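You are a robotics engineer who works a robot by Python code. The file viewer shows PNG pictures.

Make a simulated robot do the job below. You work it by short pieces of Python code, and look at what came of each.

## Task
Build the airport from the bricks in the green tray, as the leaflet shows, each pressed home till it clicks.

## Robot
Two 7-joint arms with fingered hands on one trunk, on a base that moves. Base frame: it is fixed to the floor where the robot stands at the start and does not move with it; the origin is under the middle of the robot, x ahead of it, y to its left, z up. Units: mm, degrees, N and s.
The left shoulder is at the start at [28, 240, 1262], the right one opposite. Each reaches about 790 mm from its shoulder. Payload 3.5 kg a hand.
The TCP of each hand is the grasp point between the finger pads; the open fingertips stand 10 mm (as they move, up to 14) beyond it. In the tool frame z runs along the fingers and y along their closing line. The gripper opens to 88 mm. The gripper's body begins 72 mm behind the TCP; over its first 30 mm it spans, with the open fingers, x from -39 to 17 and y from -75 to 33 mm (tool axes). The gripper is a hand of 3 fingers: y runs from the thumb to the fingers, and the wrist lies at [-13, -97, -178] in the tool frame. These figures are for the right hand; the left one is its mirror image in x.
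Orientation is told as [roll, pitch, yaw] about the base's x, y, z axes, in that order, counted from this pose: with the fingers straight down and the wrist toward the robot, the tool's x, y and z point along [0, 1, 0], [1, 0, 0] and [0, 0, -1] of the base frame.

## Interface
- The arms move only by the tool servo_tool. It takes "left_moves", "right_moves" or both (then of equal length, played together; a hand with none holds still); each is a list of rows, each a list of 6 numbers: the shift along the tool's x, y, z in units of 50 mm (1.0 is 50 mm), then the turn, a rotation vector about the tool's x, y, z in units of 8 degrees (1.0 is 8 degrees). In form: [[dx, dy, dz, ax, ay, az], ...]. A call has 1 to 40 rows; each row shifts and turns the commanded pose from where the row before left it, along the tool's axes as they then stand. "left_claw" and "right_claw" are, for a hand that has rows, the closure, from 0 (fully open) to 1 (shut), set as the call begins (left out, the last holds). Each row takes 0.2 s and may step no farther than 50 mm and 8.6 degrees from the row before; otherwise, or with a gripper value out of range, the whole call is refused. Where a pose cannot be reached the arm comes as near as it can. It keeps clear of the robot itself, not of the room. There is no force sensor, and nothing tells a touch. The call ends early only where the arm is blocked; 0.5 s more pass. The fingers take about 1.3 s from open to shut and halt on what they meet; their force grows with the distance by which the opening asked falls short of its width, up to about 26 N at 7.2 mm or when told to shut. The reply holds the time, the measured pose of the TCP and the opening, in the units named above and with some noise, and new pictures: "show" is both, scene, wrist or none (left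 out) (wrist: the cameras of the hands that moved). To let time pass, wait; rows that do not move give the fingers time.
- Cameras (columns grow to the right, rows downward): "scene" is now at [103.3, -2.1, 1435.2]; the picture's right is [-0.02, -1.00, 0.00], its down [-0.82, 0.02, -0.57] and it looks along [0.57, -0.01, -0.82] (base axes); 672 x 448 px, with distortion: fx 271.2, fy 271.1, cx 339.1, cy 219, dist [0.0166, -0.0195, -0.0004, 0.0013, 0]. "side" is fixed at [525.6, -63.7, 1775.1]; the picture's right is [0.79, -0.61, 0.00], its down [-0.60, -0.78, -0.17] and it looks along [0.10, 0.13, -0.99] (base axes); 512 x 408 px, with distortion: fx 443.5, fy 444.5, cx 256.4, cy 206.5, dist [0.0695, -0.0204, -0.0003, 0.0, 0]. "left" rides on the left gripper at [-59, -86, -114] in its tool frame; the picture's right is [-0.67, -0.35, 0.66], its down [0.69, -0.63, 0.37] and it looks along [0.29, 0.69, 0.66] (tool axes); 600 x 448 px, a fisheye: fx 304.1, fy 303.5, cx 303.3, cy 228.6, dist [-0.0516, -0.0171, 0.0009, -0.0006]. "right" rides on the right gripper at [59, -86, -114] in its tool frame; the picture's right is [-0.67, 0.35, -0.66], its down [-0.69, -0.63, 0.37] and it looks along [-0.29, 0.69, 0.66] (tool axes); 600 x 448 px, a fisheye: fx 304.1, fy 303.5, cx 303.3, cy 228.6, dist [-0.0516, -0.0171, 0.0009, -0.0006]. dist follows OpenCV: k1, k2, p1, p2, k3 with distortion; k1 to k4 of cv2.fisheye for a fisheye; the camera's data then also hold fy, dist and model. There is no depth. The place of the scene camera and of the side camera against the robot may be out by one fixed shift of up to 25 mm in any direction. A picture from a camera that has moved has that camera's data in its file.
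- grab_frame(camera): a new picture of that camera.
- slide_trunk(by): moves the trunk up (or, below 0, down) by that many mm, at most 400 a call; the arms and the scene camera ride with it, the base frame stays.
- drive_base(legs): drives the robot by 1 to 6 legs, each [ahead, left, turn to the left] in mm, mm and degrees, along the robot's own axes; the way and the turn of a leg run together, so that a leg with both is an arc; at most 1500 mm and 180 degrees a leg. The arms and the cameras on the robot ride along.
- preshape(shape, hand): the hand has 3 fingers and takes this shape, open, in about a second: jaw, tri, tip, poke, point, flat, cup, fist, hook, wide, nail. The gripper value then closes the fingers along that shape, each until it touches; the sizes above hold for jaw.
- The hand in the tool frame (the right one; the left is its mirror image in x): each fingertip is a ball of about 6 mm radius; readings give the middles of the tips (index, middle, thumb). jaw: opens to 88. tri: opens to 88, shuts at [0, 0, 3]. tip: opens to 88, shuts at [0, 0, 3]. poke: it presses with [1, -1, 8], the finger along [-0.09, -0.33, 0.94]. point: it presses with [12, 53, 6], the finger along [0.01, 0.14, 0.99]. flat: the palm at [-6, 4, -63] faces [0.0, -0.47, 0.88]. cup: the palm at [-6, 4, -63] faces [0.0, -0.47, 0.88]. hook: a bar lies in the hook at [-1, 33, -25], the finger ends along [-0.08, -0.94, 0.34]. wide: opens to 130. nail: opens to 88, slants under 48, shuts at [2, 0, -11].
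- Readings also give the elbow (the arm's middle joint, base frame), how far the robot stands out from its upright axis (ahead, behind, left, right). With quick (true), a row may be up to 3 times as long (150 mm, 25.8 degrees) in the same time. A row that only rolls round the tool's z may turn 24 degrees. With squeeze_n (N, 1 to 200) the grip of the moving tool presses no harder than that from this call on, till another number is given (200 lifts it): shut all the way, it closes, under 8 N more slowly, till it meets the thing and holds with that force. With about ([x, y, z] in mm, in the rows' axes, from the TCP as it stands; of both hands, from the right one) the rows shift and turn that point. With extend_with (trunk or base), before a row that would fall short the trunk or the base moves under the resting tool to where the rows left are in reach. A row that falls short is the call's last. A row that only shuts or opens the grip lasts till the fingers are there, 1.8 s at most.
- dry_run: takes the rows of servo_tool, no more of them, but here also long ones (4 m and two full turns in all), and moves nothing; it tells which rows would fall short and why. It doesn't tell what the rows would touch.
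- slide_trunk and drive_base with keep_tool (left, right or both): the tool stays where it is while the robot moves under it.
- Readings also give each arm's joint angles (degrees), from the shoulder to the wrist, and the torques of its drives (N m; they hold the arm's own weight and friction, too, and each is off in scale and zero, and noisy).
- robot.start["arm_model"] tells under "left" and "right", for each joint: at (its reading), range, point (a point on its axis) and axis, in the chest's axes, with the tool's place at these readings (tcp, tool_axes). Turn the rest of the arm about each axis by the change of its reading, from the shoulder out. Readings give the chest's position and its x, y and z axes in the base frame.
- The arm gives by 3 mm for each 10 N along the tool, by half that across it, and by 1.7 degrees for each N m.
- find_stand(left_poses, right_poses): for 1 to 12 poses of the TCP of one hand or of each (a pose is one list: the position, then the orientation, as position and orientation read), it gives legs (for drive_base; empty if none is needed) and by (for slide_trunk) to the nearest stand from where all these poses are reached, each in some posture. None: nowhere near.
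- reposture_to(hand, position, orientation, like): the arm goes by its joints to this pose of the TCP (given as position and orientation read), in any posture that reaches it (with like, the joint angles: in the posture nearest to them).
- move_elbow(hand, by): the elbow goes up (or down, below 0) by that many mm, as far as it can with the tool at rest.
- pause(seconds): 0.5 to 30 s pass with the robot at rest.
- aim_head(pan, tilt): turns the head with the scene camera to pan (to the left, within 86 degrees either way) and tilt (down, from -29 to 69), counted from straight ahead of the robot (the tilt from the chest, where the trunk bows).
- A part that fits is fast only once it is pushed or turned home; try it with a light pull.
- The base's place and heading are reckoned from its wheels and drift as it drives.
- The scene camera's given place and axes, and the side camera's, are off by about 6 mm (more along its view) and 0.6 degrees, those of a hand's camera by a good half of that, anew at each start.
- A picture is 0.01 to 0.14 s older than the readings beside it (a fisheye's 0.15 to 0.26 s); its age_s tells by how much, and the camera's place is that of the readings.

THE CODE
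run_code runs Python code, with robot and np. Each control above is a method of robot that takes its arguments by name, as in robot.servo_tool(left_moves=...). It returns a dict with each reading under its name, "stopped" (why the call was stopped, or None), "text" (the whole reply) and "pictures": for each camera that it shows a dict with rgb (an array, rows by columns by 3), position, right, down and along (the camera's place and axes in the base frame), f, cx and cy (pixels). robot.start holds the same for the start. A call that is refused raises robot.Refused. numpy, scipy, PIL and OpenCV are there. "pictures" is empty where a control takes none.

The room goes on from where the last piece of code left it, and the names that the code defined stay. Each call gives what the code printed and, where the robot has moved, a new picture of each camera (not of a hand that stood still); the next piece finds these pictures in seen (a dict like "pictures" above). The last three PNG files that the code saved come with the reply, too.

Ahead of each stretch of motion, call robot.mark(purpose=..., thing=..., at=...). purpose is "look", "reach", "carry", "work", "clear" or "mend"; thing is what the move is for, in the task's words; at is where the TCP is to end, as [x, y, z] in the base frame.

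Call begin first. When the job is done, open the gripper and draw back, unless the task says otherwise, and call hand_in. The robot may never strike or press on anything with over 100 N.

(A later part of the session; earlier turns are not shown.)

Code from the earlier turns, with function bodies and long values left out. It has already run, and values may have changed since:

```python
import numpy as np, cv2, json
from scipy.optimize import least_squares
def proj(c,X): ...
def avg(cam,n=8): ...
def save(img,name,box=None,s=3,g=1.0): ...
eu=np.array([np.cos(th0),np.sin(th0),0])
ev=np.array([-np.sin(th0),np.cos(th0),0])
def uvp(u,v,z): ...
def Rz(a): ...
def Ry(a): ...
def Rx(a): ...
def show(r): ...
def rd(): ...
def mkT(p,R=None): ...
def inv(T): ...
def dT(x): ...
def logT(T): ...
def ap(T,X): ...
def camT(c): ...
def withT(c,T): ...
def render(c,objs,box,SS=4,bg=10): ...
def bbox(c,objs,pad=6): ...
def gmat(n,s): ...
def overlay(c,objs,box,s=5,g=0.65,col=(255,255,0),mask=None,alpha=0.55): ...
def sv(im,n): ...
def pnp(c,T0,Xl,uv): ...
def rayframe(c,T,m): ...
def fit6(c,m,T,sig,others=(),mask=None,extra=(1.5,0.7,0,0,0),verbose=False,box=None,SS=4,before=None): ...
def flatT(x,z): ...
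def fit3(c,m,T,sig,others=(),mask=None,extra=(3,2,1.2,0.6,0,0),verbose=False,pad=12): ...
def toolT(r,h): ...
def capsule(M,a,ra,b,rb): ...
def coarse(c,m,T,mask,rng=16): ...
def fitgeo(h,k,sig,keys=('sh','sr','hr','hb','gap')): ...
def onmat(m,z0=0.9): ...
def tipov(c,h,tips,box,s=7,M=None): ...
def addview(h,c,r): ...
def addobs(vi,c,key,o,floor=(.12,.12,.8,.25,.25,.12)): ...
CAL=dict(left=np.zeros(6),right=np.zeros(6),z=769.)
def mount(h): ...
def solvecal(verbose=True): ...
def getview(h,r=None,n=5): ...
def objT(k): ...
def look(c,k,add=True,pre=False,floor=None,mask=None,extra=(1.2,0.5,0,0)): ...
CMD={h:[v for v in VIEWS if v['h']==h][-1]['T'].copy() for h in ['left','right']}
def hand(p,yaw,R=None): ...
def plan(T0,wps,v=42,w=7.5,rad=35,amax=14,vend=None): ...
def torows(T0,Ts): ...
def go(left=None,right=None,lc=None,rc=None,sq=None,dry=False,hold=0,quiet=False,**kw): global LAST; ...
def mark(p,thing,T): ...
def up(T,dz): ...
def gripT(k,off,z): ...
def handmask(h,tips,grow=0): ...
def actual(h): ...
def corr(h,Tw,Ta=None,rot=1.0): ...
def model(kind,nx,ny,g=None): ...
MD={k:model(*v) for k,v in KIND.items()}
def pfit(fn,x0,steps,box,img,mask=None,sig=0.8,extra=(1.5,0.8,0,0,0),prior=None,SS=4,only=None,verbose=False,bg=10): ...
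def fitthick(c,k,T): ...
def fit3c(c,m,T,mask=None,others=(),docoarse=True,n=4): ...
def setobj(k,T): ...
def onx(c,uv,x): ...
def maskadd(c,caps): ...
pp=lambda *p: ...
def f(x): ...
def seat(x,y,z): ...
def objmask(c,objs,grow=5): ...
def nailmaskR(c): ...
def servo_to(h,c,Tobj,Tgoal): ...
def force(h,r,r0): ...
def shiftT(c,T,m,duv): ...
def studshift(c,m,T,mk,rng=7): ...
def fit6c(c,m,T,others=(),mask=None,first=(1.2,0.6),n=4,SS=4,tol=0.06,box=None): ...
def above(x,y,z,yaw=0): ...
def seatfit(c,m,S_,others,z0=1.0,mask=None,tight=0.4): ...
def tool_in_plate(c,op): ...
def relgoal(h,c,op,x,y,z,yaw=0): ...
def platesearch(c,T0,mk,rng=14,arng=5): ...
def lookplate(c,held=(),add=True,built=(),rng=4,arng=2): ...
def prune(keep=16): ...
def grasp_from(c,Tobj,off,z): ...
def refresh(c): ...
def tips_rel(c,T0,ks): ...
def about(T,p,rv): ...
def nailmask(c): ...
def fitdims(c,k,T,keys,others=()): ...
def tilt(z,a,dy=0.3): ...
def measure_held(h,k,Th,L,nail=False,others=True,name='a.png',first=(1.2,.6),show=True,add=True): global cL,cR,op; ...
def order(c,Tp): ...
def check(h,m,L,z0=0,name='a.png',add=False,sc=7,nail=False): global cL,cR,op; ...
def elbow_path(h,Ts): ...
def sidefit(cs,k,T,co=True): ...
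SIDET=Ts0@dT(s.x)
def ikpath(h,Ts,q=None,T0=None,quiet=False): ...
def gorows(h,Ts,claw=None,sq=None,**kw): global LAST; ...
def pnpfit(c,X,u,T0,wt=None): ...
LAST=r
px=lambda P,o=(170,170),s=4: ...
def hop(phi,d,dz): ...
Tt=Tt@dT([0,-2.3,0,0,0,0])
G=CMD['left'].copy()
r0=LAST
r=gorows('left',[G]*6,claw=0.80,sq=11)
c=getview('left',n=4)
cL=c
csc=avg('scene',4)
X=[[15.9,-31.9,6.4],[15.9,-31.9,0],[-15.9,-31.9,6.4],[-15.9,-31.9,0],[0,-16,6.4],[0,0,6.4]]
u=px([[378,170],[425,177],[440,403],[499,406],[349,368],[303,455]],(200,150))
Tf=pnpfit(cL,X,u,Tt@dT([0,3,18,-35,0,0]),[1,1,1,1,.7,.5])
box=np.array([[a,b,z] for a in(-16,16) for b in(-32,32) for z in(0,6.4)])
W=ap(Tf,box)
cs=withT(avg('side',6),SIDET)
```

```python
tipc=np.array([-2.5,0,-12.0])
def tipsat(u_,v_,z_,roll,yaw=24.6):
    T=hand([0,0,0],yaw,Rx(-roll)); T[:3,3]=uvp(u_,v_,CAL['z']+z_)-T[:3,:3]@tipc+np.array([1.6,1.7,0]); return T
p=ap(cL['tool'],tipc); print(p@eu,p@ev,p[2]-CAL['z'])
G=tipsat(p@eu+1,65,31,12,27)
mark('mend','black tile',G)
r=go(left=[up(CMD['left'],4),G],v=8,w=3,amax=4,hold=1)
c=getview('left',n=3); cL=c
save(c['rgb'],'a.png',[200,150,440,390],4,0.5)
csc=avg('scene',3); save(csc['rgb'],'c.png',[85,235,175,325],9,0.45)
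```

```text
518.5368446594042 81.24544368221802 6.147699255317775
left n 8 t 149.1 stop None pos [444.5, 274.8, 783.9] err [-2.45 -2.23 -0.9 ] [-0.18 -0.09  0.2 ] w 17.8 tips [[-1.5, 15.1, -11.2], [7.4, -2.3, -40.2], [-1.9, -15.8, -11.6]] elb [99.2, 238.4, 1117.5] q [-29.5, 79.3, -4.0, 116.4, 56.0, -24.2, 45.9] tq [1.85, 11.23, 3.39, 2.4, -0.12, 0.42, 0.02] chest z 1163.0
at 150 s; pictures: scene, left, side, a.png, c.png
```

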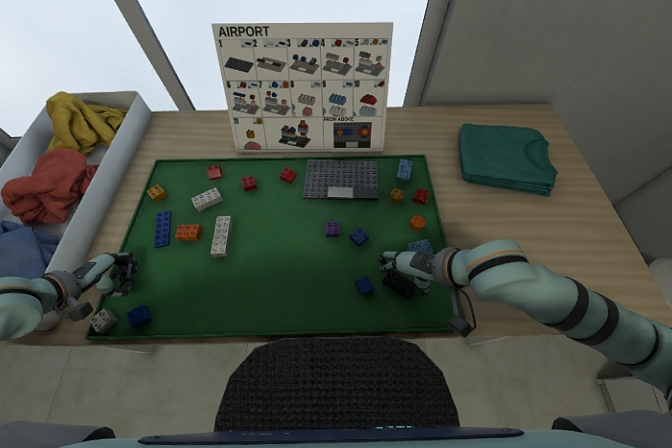

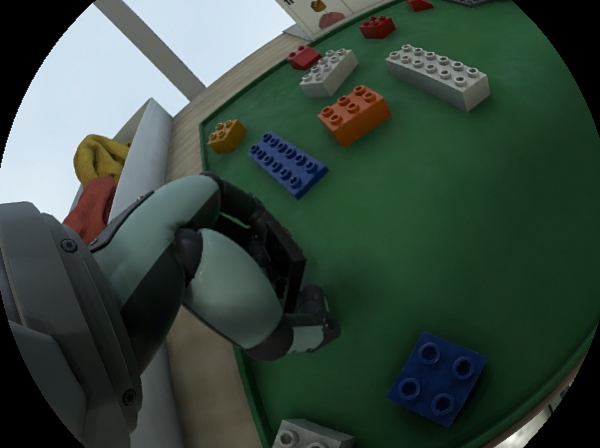

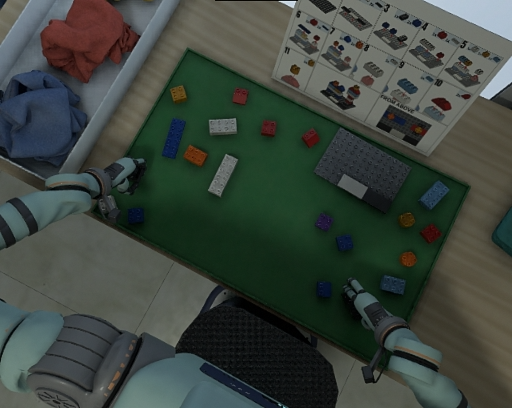

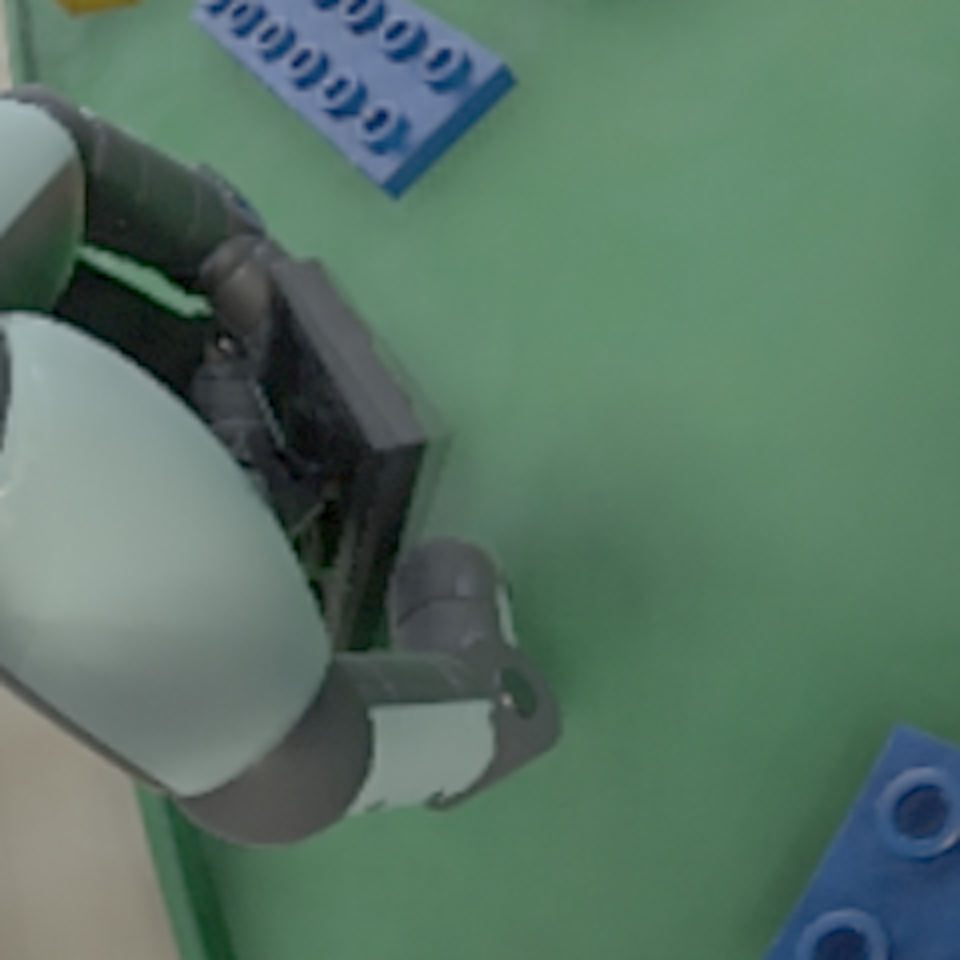

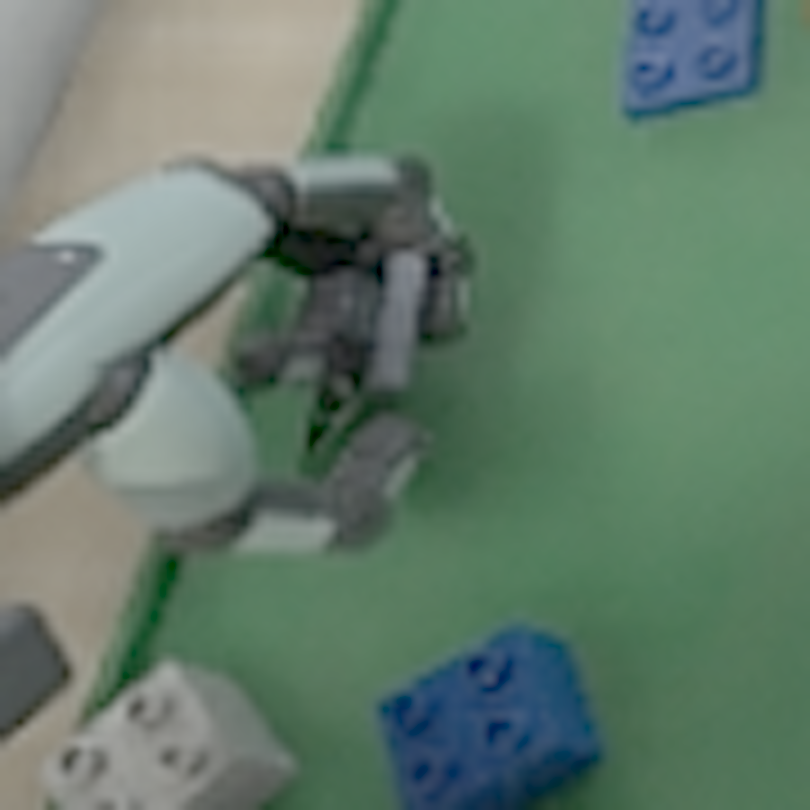

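```python
c=getview('left',n=4); cL=c
save(c['rgb'],'a.png',[230,195,350,335],8,0.45)
cs=withT(avg('side',4),SIDET); csc=avg('scene',4)
save(csc['rgb'],'c.png',[85,235,175,325],9,0.45); save(cs['rgb'],'b.png',[100,140,175,215],12,0.45)
```

```text
at 150 s; pictures: a.png, c.png, b.png
```

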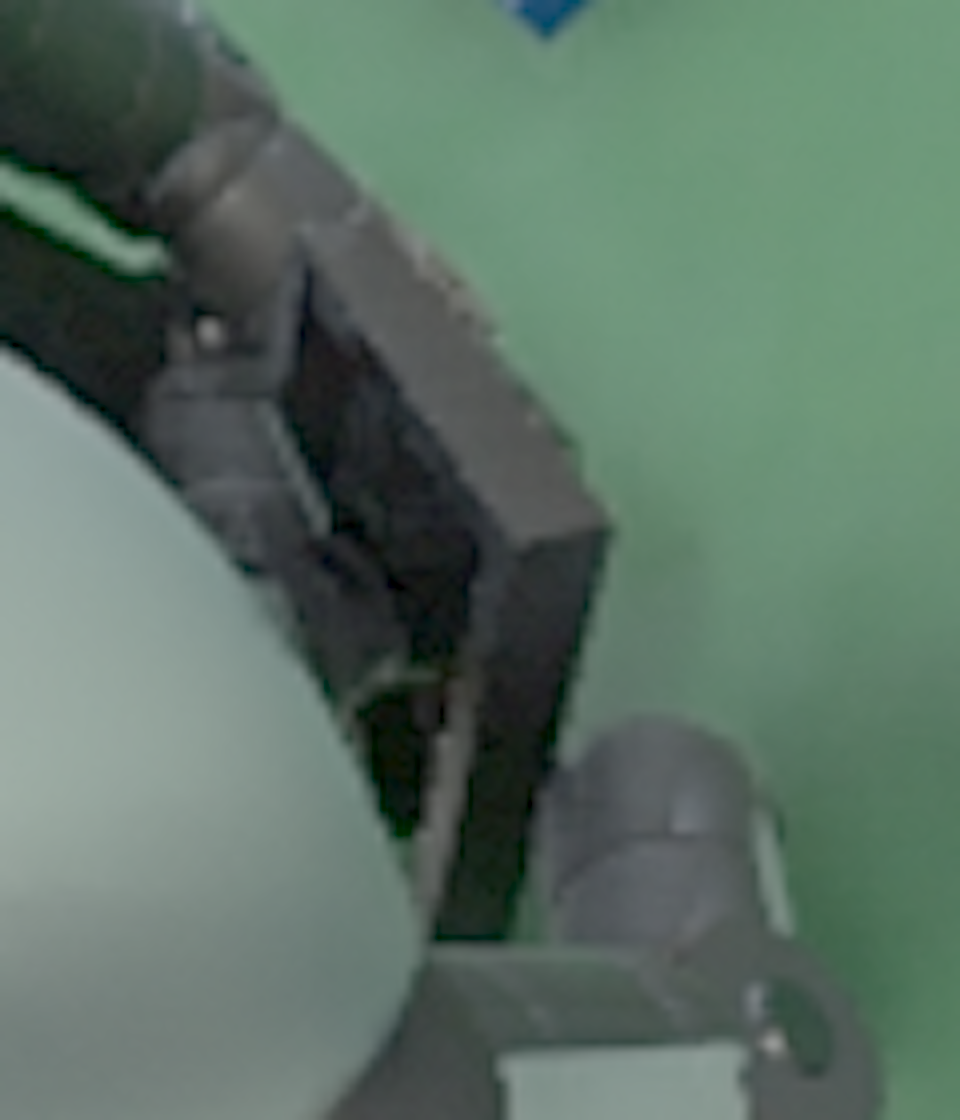

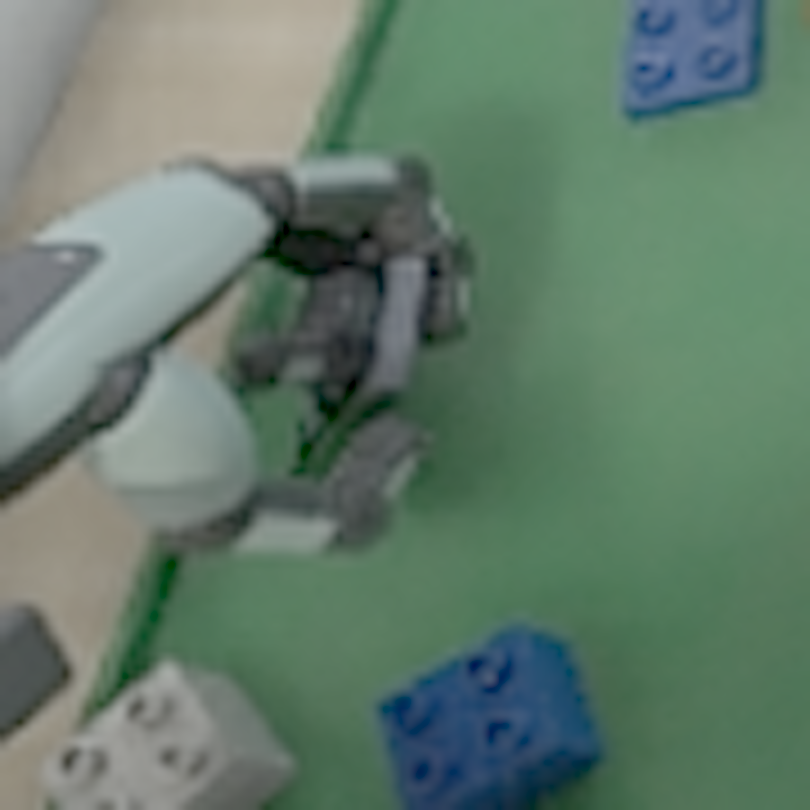

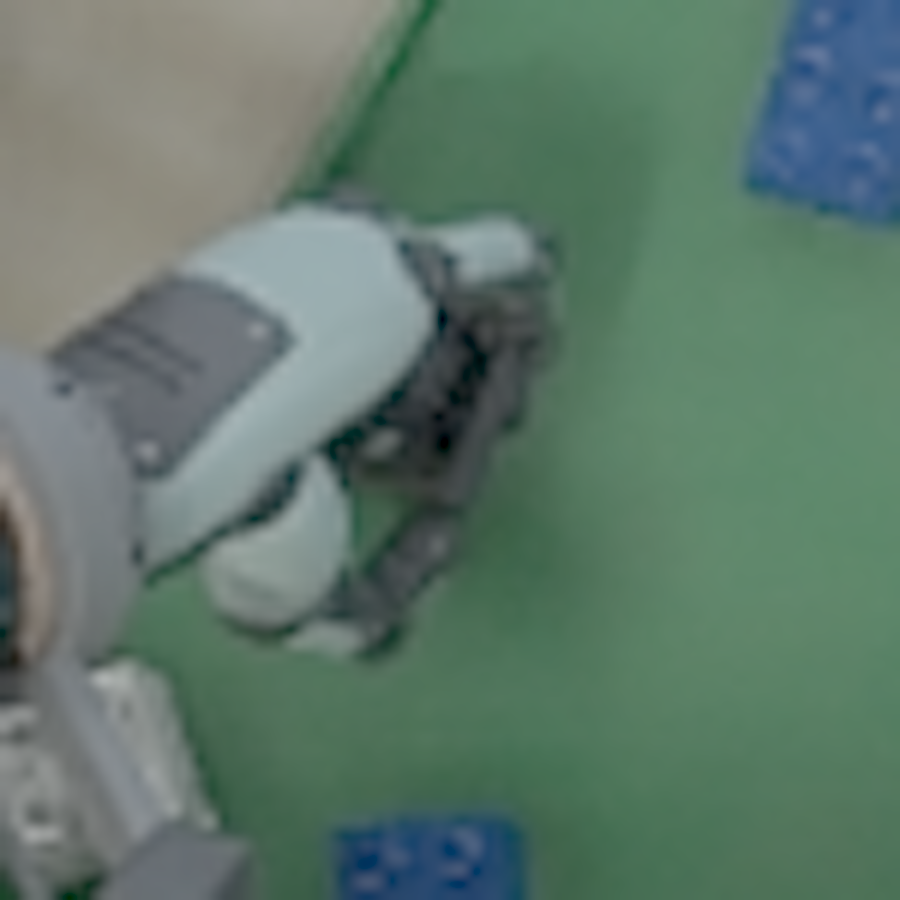

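```python
def ladfit(c,T0,X,u,lines=(),foot=((-15.9,31.9,0),(15.9,31.9,0)),wf=1.0):
    def f(x):
        T=T0@dT(x); r=[(proj(c,ap(T,np.array(X,float)))-u).ravel(),(ap(T,np.array(foot))[:,2]-CAL['z'])*wf]
        for a,b,q in lines:
            P=proj(c,ap(T,np.linspace(a,b,200))); i=np.argmin(np.linalg.norm(P-q,axis=1)); i=min(max(i,1),198); t=P[i+1]-P[i-1]; t/=np.linalg.norm(t); r.append([t[0]*(q-P[i])[1]-t[1]*(q-P[i])[0]])
        return np.concatenate(r)
    s=least_squares(f,np.zeros(6),diff_step=None); print('res',s.fun.round(1)); return T0@dT(s.x)
o8=(230,195)
X=[[15.9,-31.9,6.4],[15.9,-31.9,0],[-15.9,-31.9,6.4],[-15.9,-31.9,0]]
Tf=ladfit(cL,mkT(uvp(524,70,CAL['z']+27),Rz(24)@Rx(-58)),X,px([[305,230],[372,200],[518,548],[612,528]],o8,8),[([-15.9,-32,0],[-15.9,32,0],px([508,938],o8,8)),([-15.9,-32,6.4],[-15.9,32,6.4],px([437,935],o8,8))])
W=ap(Tf,box); print(np.c_[box,W@eu,W@ev,W[:,2]-CAL['z']].round(1)); print('angle',np.degrees(np.arcsin(-Tf[2,1])))
print('tips in tile',ap(inv(Tf)@cL['tool'],LAST['left_fingertips'])); W=ap(cL['tool'],LAST['left_fingertips']); print(np.c_[W@eu,W@ev,W[:,2]-CAL['z']].round(1))
sv(overlay(cL,[(MD['btileL'],Tf)],[230,195,350,335],7,alpha=.35,g=.5),'a.png'); sv(overlay(cs,[(MD['btileL'],Tf)],[100,140,175,215],12,alpha=.35,g=.5),'b.png')
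```

```text
res [-2.  -1.2  1.4  1.2 -0.4 -0.   1.1  0.  -0.3 -0.3  0.8 -1.1]
[[-16.  -32.    0.  512.2  55.4  44.2]
 [-16.  -32.    6.4 511.4  59.8  48.8]
 [-16.   32.    0.  504.1 100.7  -0.3]
 [-16.   32.    6.4 503.3 105.1   4.3]
 [ 16.  -32.    0.  543.7  61.1  44.2]
 [ 16.  -32.    6.4 542.9  65.5  48.8]
 [ 16.   32.    0.  535.6 106.3  -0.3]
 [ 16.   32.    6.4 534.8 110.7   4.3]]
angle 44.079712772105545
tips in tile [[  8.07 -16.65  -6.55]
 [ -7.23 -22.83  24.28]
 [-22.6  -14.25  -3.59]]
[[534.8  66.1  28.8]
 [516.7  80.1  55.2]
 [503.9  64.3  29.3]]
at 150 s; pictures: a.png, b.png
```

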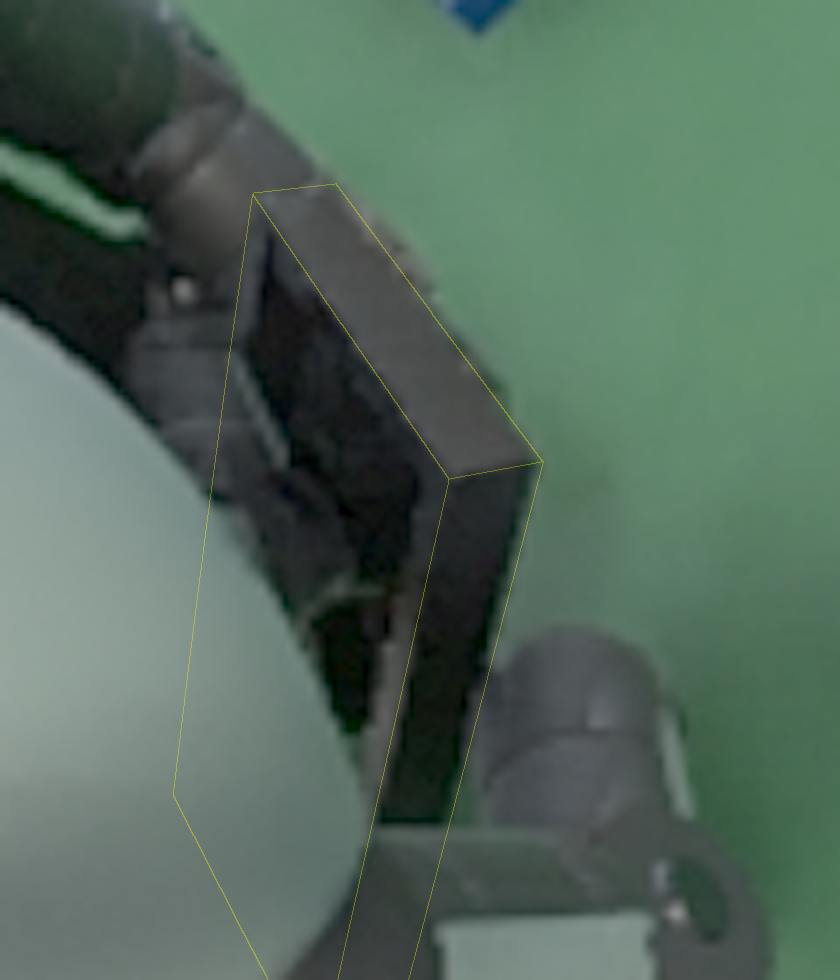

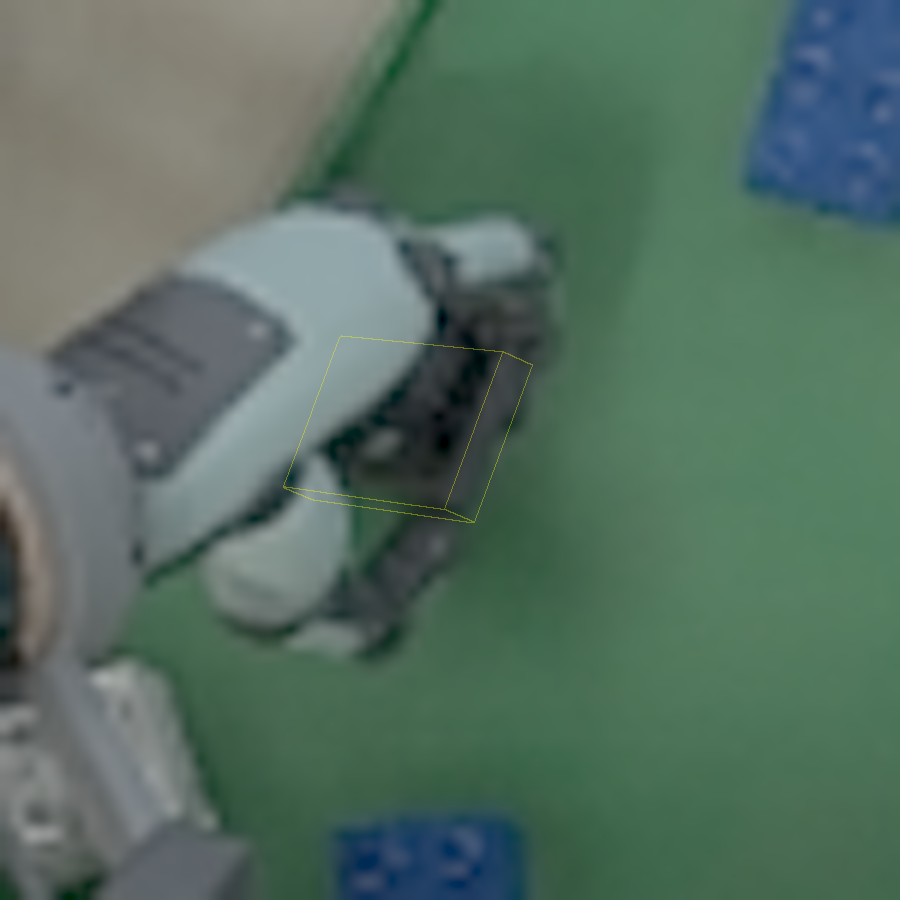

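```python
G=tipsat(522,92,8.5,5,27)
mark('mend','black tile',G)
r=go(left=[tipsat(521,81,24,10,27),G],lc=0.89,sq=5,v=8,w=3,amax=4,rad=8)
c=getview('left',n=3); cL=c
save(c['rgb'],'a.png',[200,150,440,390],4,0.5)
csc=avg('scene',3); save(csc['rgb'],'c.png',[85,235,175,325],9,0.45)
```

```text
left n 7 t 152.3 stop None pos [434.0, 303.2, 762.0] err [-3.27 -0.74 -0.39] [-0.09 -0.27  0.1 ] w 7.9 tips [[-2.5, 8.6, -10.9], [7.3, -2.5, -44.4], [-2.3, -9.8, -12.8]] elb [101.7, 229.9, 1095.8] q [-26.5, 75.3, -5.6, 112.6, 50.3, -28.6, 45.0] tq [0.86, 12.91, 3.2, 2.39, -0.12, 0.33, -0.05] chest z 1163.1
at 152 s; pictures: scene, left, side, a.png, c.png
```

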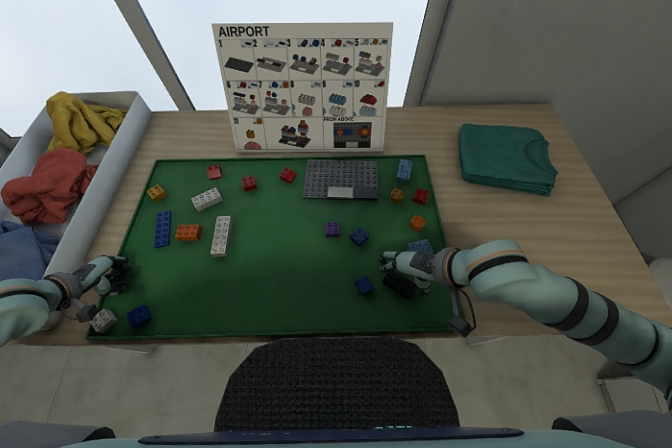

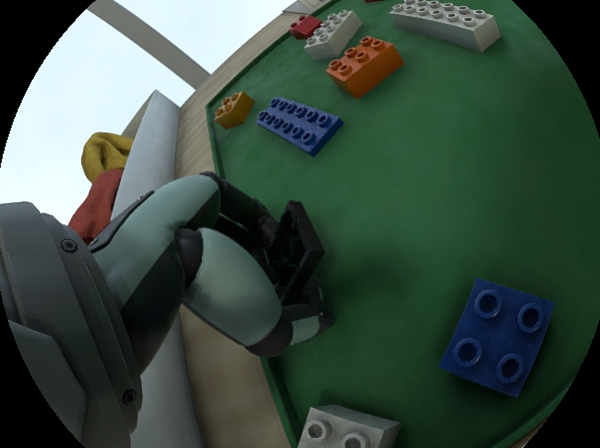

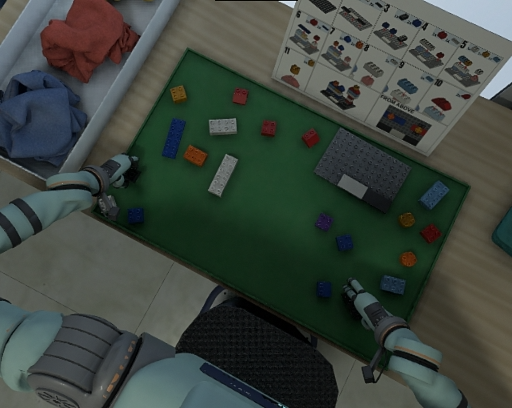

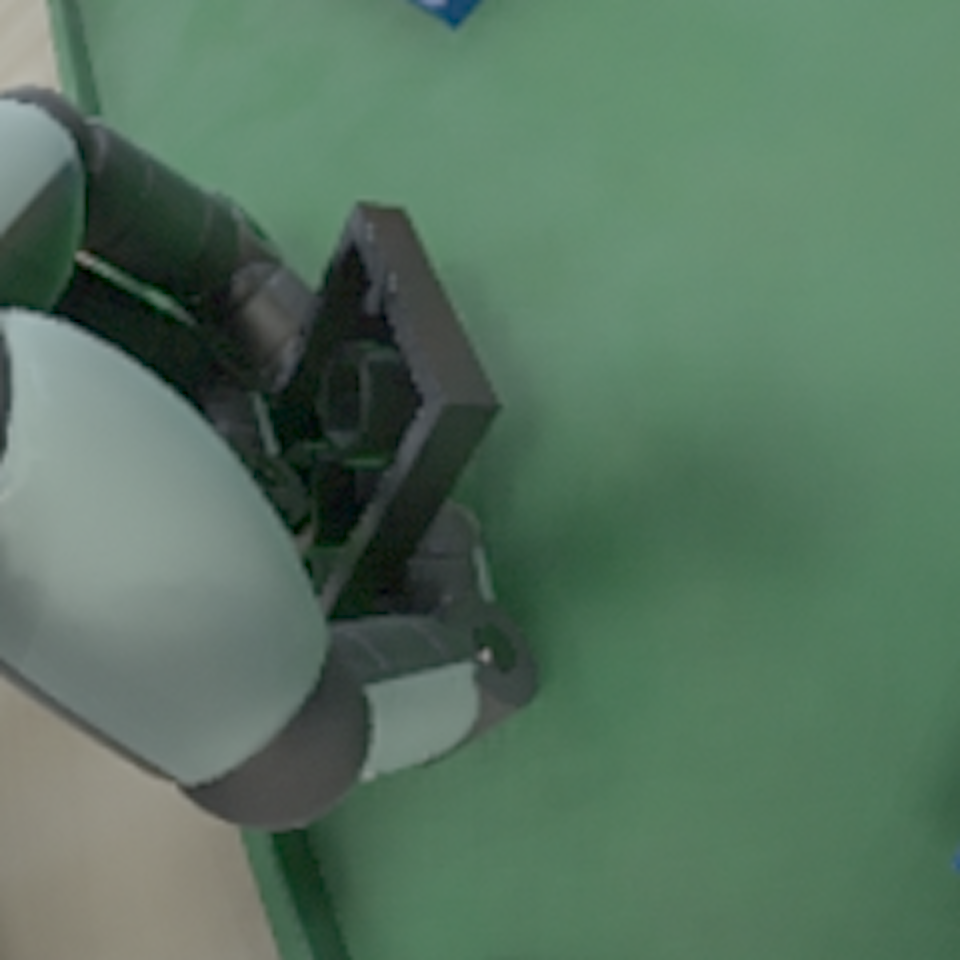

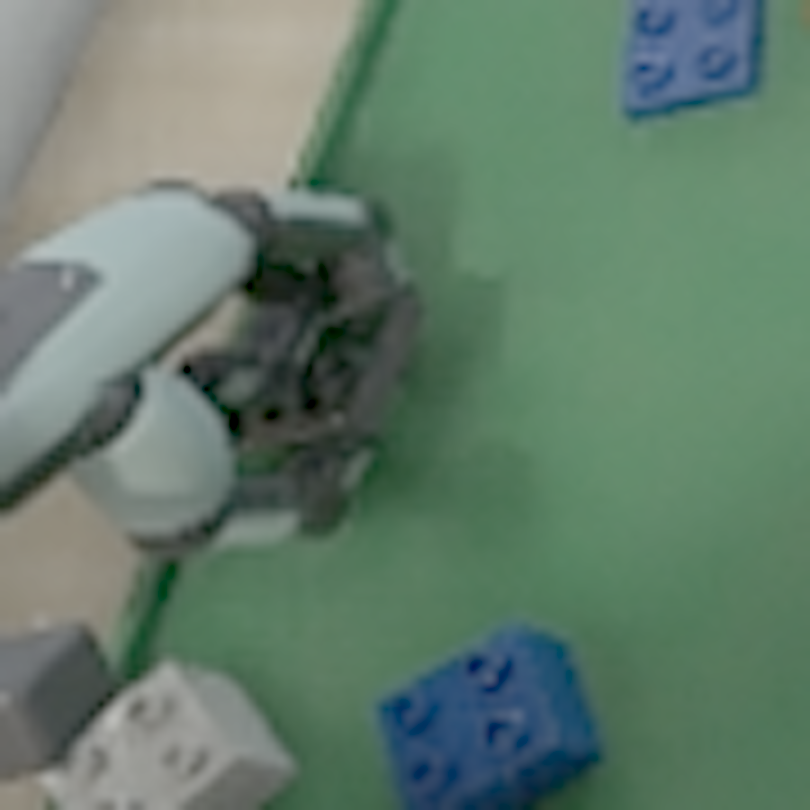

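```python
G=tipsat(524,50,8.5,5,25)
mark('mend','black tile',G)
r=go(left=[G],v=9,amax=4,hold=1)
c=getview('left',n=3); cL=c
save(c['rgb'],'a.png',[230,180,350,320],8,0.45)
```

```text
left n 8 t 154.0 stop None pos [455.1, 265.5, 762.0] err [-1.52 -1.1  -0.39] [-0.22  0.01  0.1 ] w 9.3 tips [[-2.5, 10.2, -11.0], [7.6, -3.2, -41.1], [-1.6, -10.2, -12.4]] elb [100.8, 219.8, 1067.4] q [-23.5, 70.3, -6.9, 118.1, 46.4, -37.5, 49.1] tq [1.35, 11.82, 3.42, 3.37, -0.11, 0.52, -0.05] chest z 1163.0
at 154 s; pictures: scene, left, side, a.png
```

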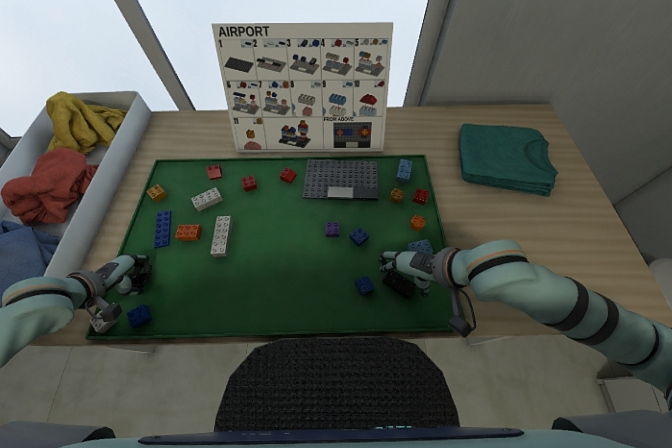

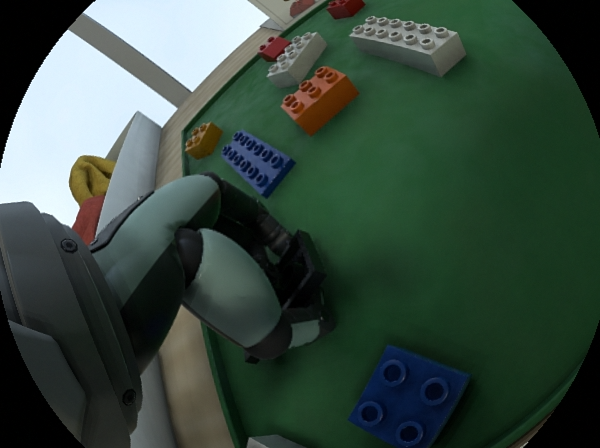

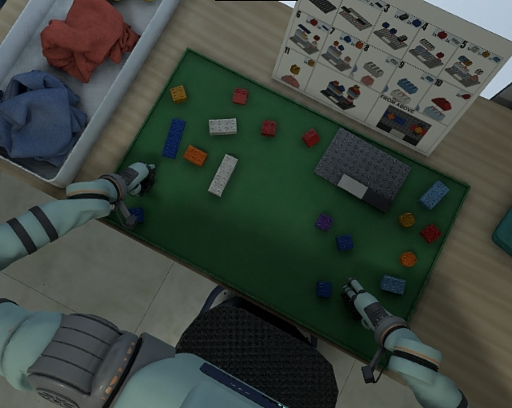

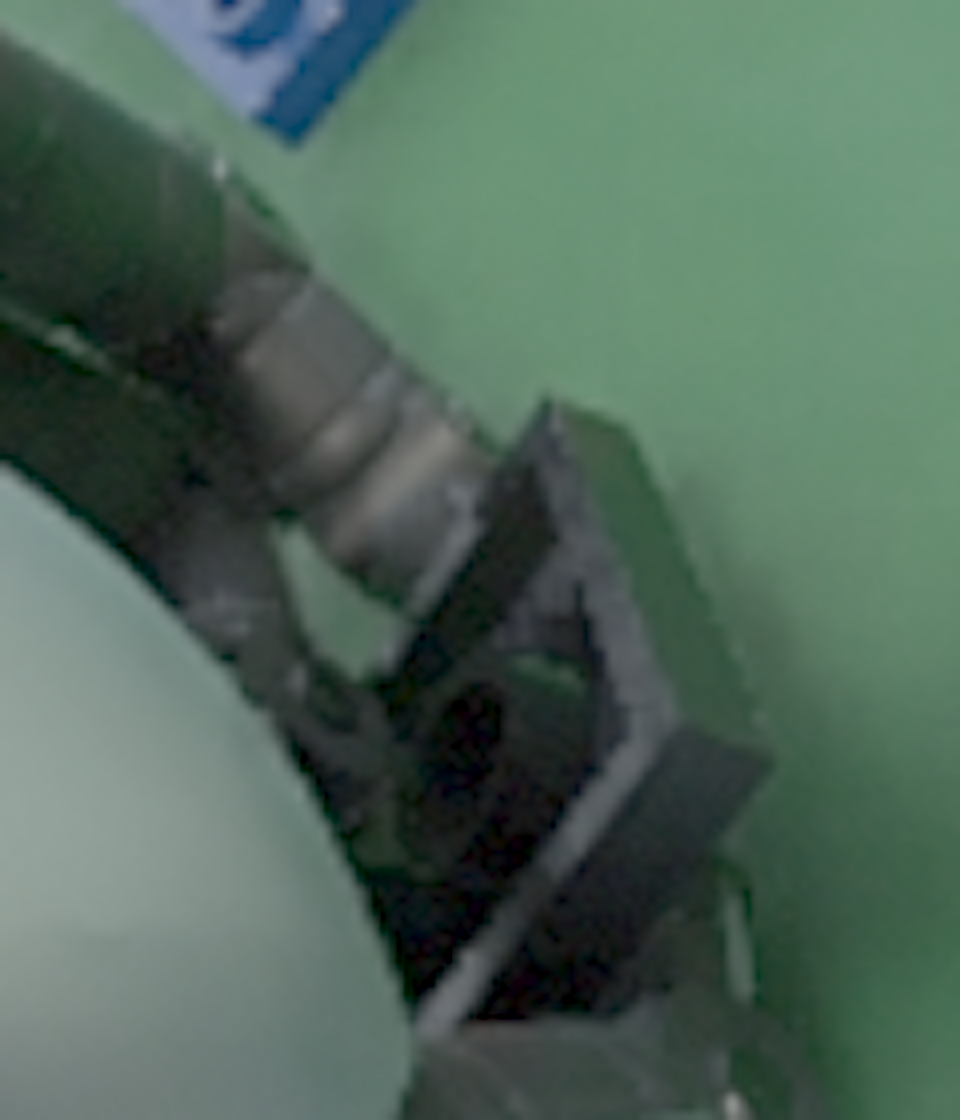

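```python
o8=(230,180)
Tf=ladfit(cL,mkT(uvp(524,65,CAL['z']+11),Rz(24)@Rx(-20)),X,px([[550,398],[628,428],[680,728],[775,760]],o8,8),[([-15.9,-32,6.4],[-15.9,32,6.4],px([455,1030],o8,8))])
W=ap(Tf,box); print(np.c_[box,W@eu,W@ev,W[:,2]-CAL['z']].round(1)); print('angle',np.degrees(np.arcsin(-Tf[2,1])))
print('tips in tile',ap(inv(Tf)@cL['tool'],LAST['left_fingertips'])); W=ap(cL['tool'],LAST['left_fingertips']); print(np.c_[W@eu,W@ev,W[:,2]-CAL['z']].round(1))
sv(overlay(cL,[(MD['btileL'],Tf)],[200,215,350,380],6,alpha=.35,g=.5),'a.png')
```

```text
res [-1.3 -0.9 -0.5  0.   0.9  0.4  1.1  0.8  2.6 -3.4 -1. ]
[[-16.  -32.    0.  506.5  35.8  17.4]
 [-16.  -32.    6.4 507.7  37.4  23.5]
 [-16.   32.    0.  502.3  98.    2.6]
 [-16.   32.    6.4 503.4  99.5   8.7]
 [ 16.  -32.    0.  537.9  36.6  11.3]
 [ 16.  -32.    6.4 539.1  38.1  17.4]
 [ 16.   32.    0.  533.7  98.7  -3.4]
 [ 16.   32.    6.4 534.8 100.2   2.7]]
angle 13.332568665512488
tips in tile [[ 13.94 -17.59  -1.72]
 [ -4.51 -11.12  26.66]
 [ -6.33 -15.72  -3.89]]
[[534.7  50.1   6.8]
 [521.2  62.7  35.8]
 [514.2  50.9   8.1]]
at 154 s; pictures: a.png
```

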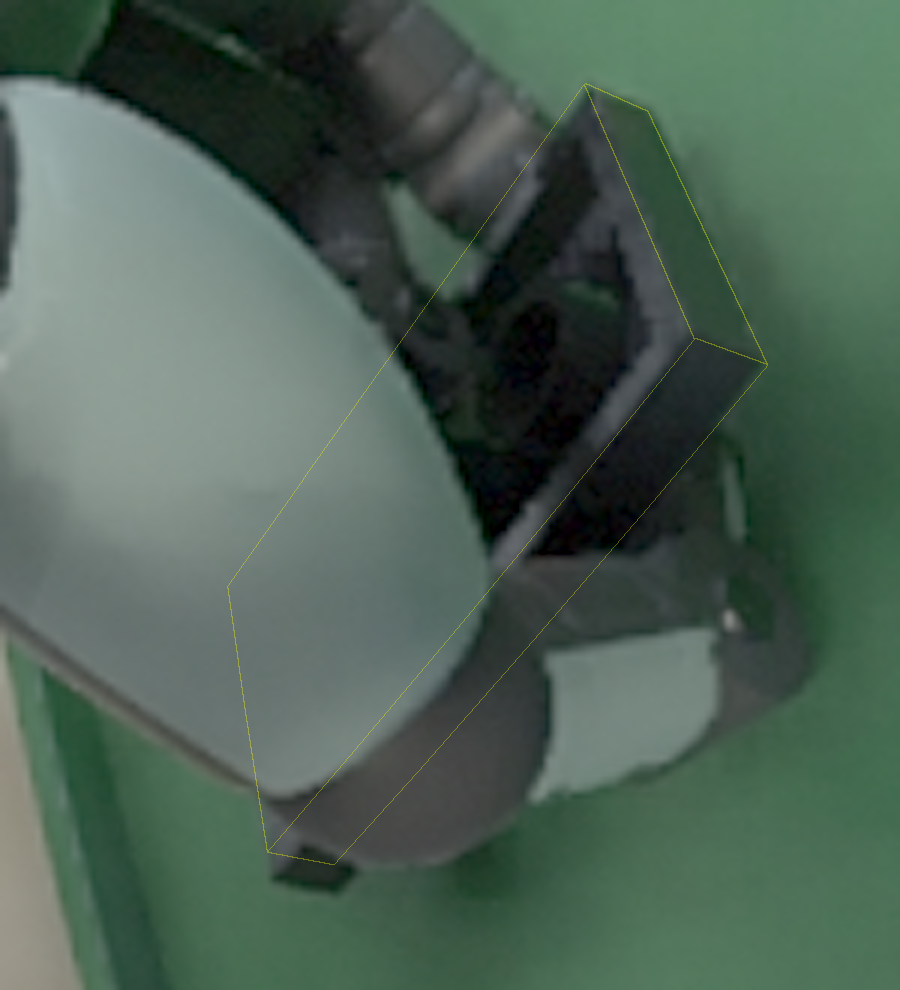

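```python
u=np.vstack([px([[550,398],[628,428],[680,728],[775,760]],o8,8),px([[272,880],[337,894]],(200,215),6)])
Tf=ladfit(cL,Tf,X+[[-15.9,31.9,6.4],[-15.9,31.9,0]],u,foot=((15.9,31.9,0),))
W=ap(Tf,box); print(np.c_[box,W@eu,W@ev,W[:,2]-CAL['z']].round(1)); print('angle',np.degrees(np.arcsin(-Tf[2,1])))
print('tips in tile',ap(inv(Tf)@cL['tool'],LAST['left_fingertips']))
sv(overlay(cL,[(MD['btileL'],Tf)],[200,215,350,380],6,alpha=.35,g=.5),'a.png')
```

```text
res [-1.  -1.   0.4  0.1 -0.2 -0.3  1.   0.5 -0.8  0.3 -0.1  0.2 -1.5]
[[-16.  -32.    0.  503.5  34.2  22. ]
 [-16.  -32.    6.4 504.9  35.9  28.1]
 [-16.   32.    0.  497.7  95.9   6. ]
 [-16.   32.    6.4 499.1  97.6  12. ]
 [ 16.  -32.    0.  534.5  35.2  14.5]
 [ 16.  -32.    6.4 535.9  36.9  20.5]
 [ 16.   32.    0.  528.8  96.9  -1.6]
 [ 16.   32.    6.4 530.2  98.5   4.4]]
angle 14.549479755017652
tips in tile [[ 18.38 -15.69  -3.26]
 [ -1.23  -9.58  24.41]
 [ -1.73 -13.37  -6.29]]
at 154 s; pictures: a.png
```

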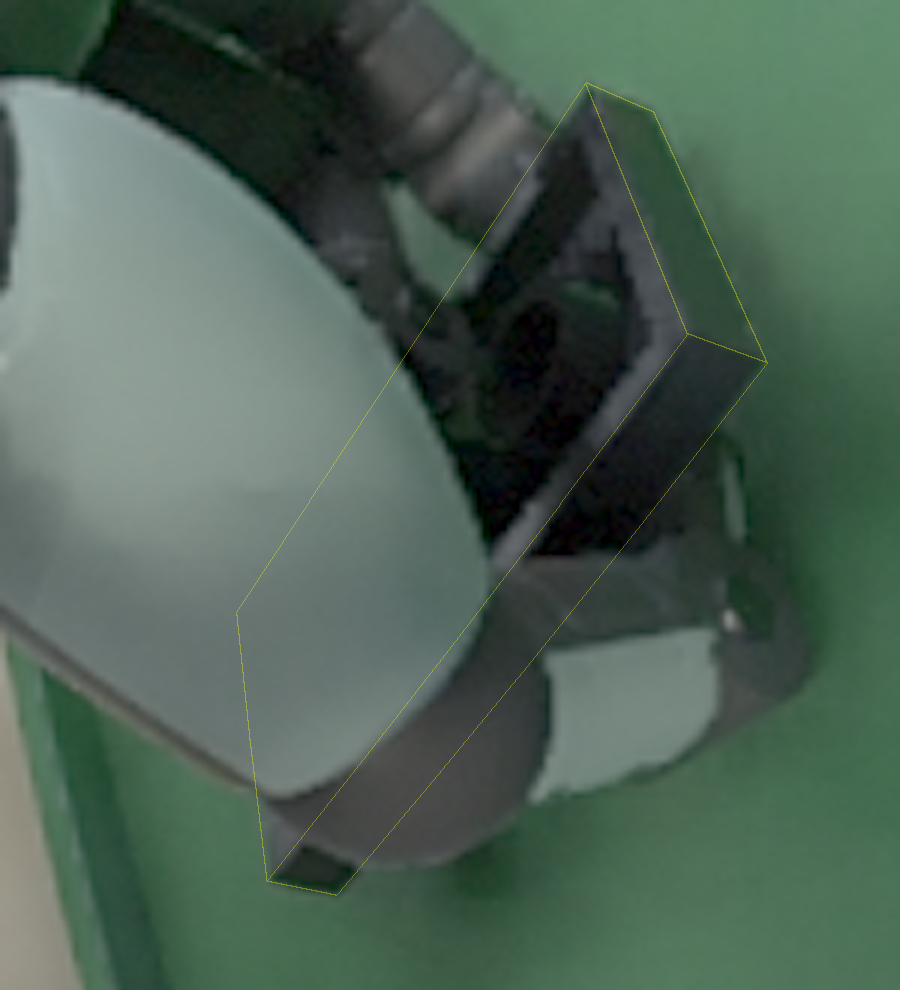

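```python
W_=[tipsat(522,51,15,8,25),tipsat(520,55,31,17,25),tipsat(519,62,43.5,23,25),tipsat(519,69,52,25,25)]
mark('mend','black tile',W_[-1])
r=go(left=W_,v=9,w=4,amax=4,rad=6,hold=1)
c=getview('left',n=3); cL=c
save(c['rgb'],'a.png',[190,190,360,400],5,0.45)
cs=withT(avg('side',3),SIDET); csc=avg('scene',3)
save(csc['rgb'],'c.png',[85,235,175,325],9,0.45); save(cs['rgb'],'b.png',[100,140,175,215],12,0.45)
```

```text
left n 9 t 156.1 stop None pos [444.1, 277.5, 805.6] err [-1.86 -0.44 -0.53] [-0.05 -0.13 -0.1 ] w 10.2 tips [[-2.1, 11.2, -11.3], [8.2, -3.9, -39.8], [-1.6, -10.2, -12.4]] elb [174.4, 271.5, 1207.1] q [-1.0, 104.0, -49.6, 111.8, 52.2, 15.2, 52.2] tq [2.99, 16.35, 2.47, 0.69, 0.02, 0.59, -0.02] chest z 1163.0
at 156 s; pictures: scene, left, side, a.png, c.png, b.png
```

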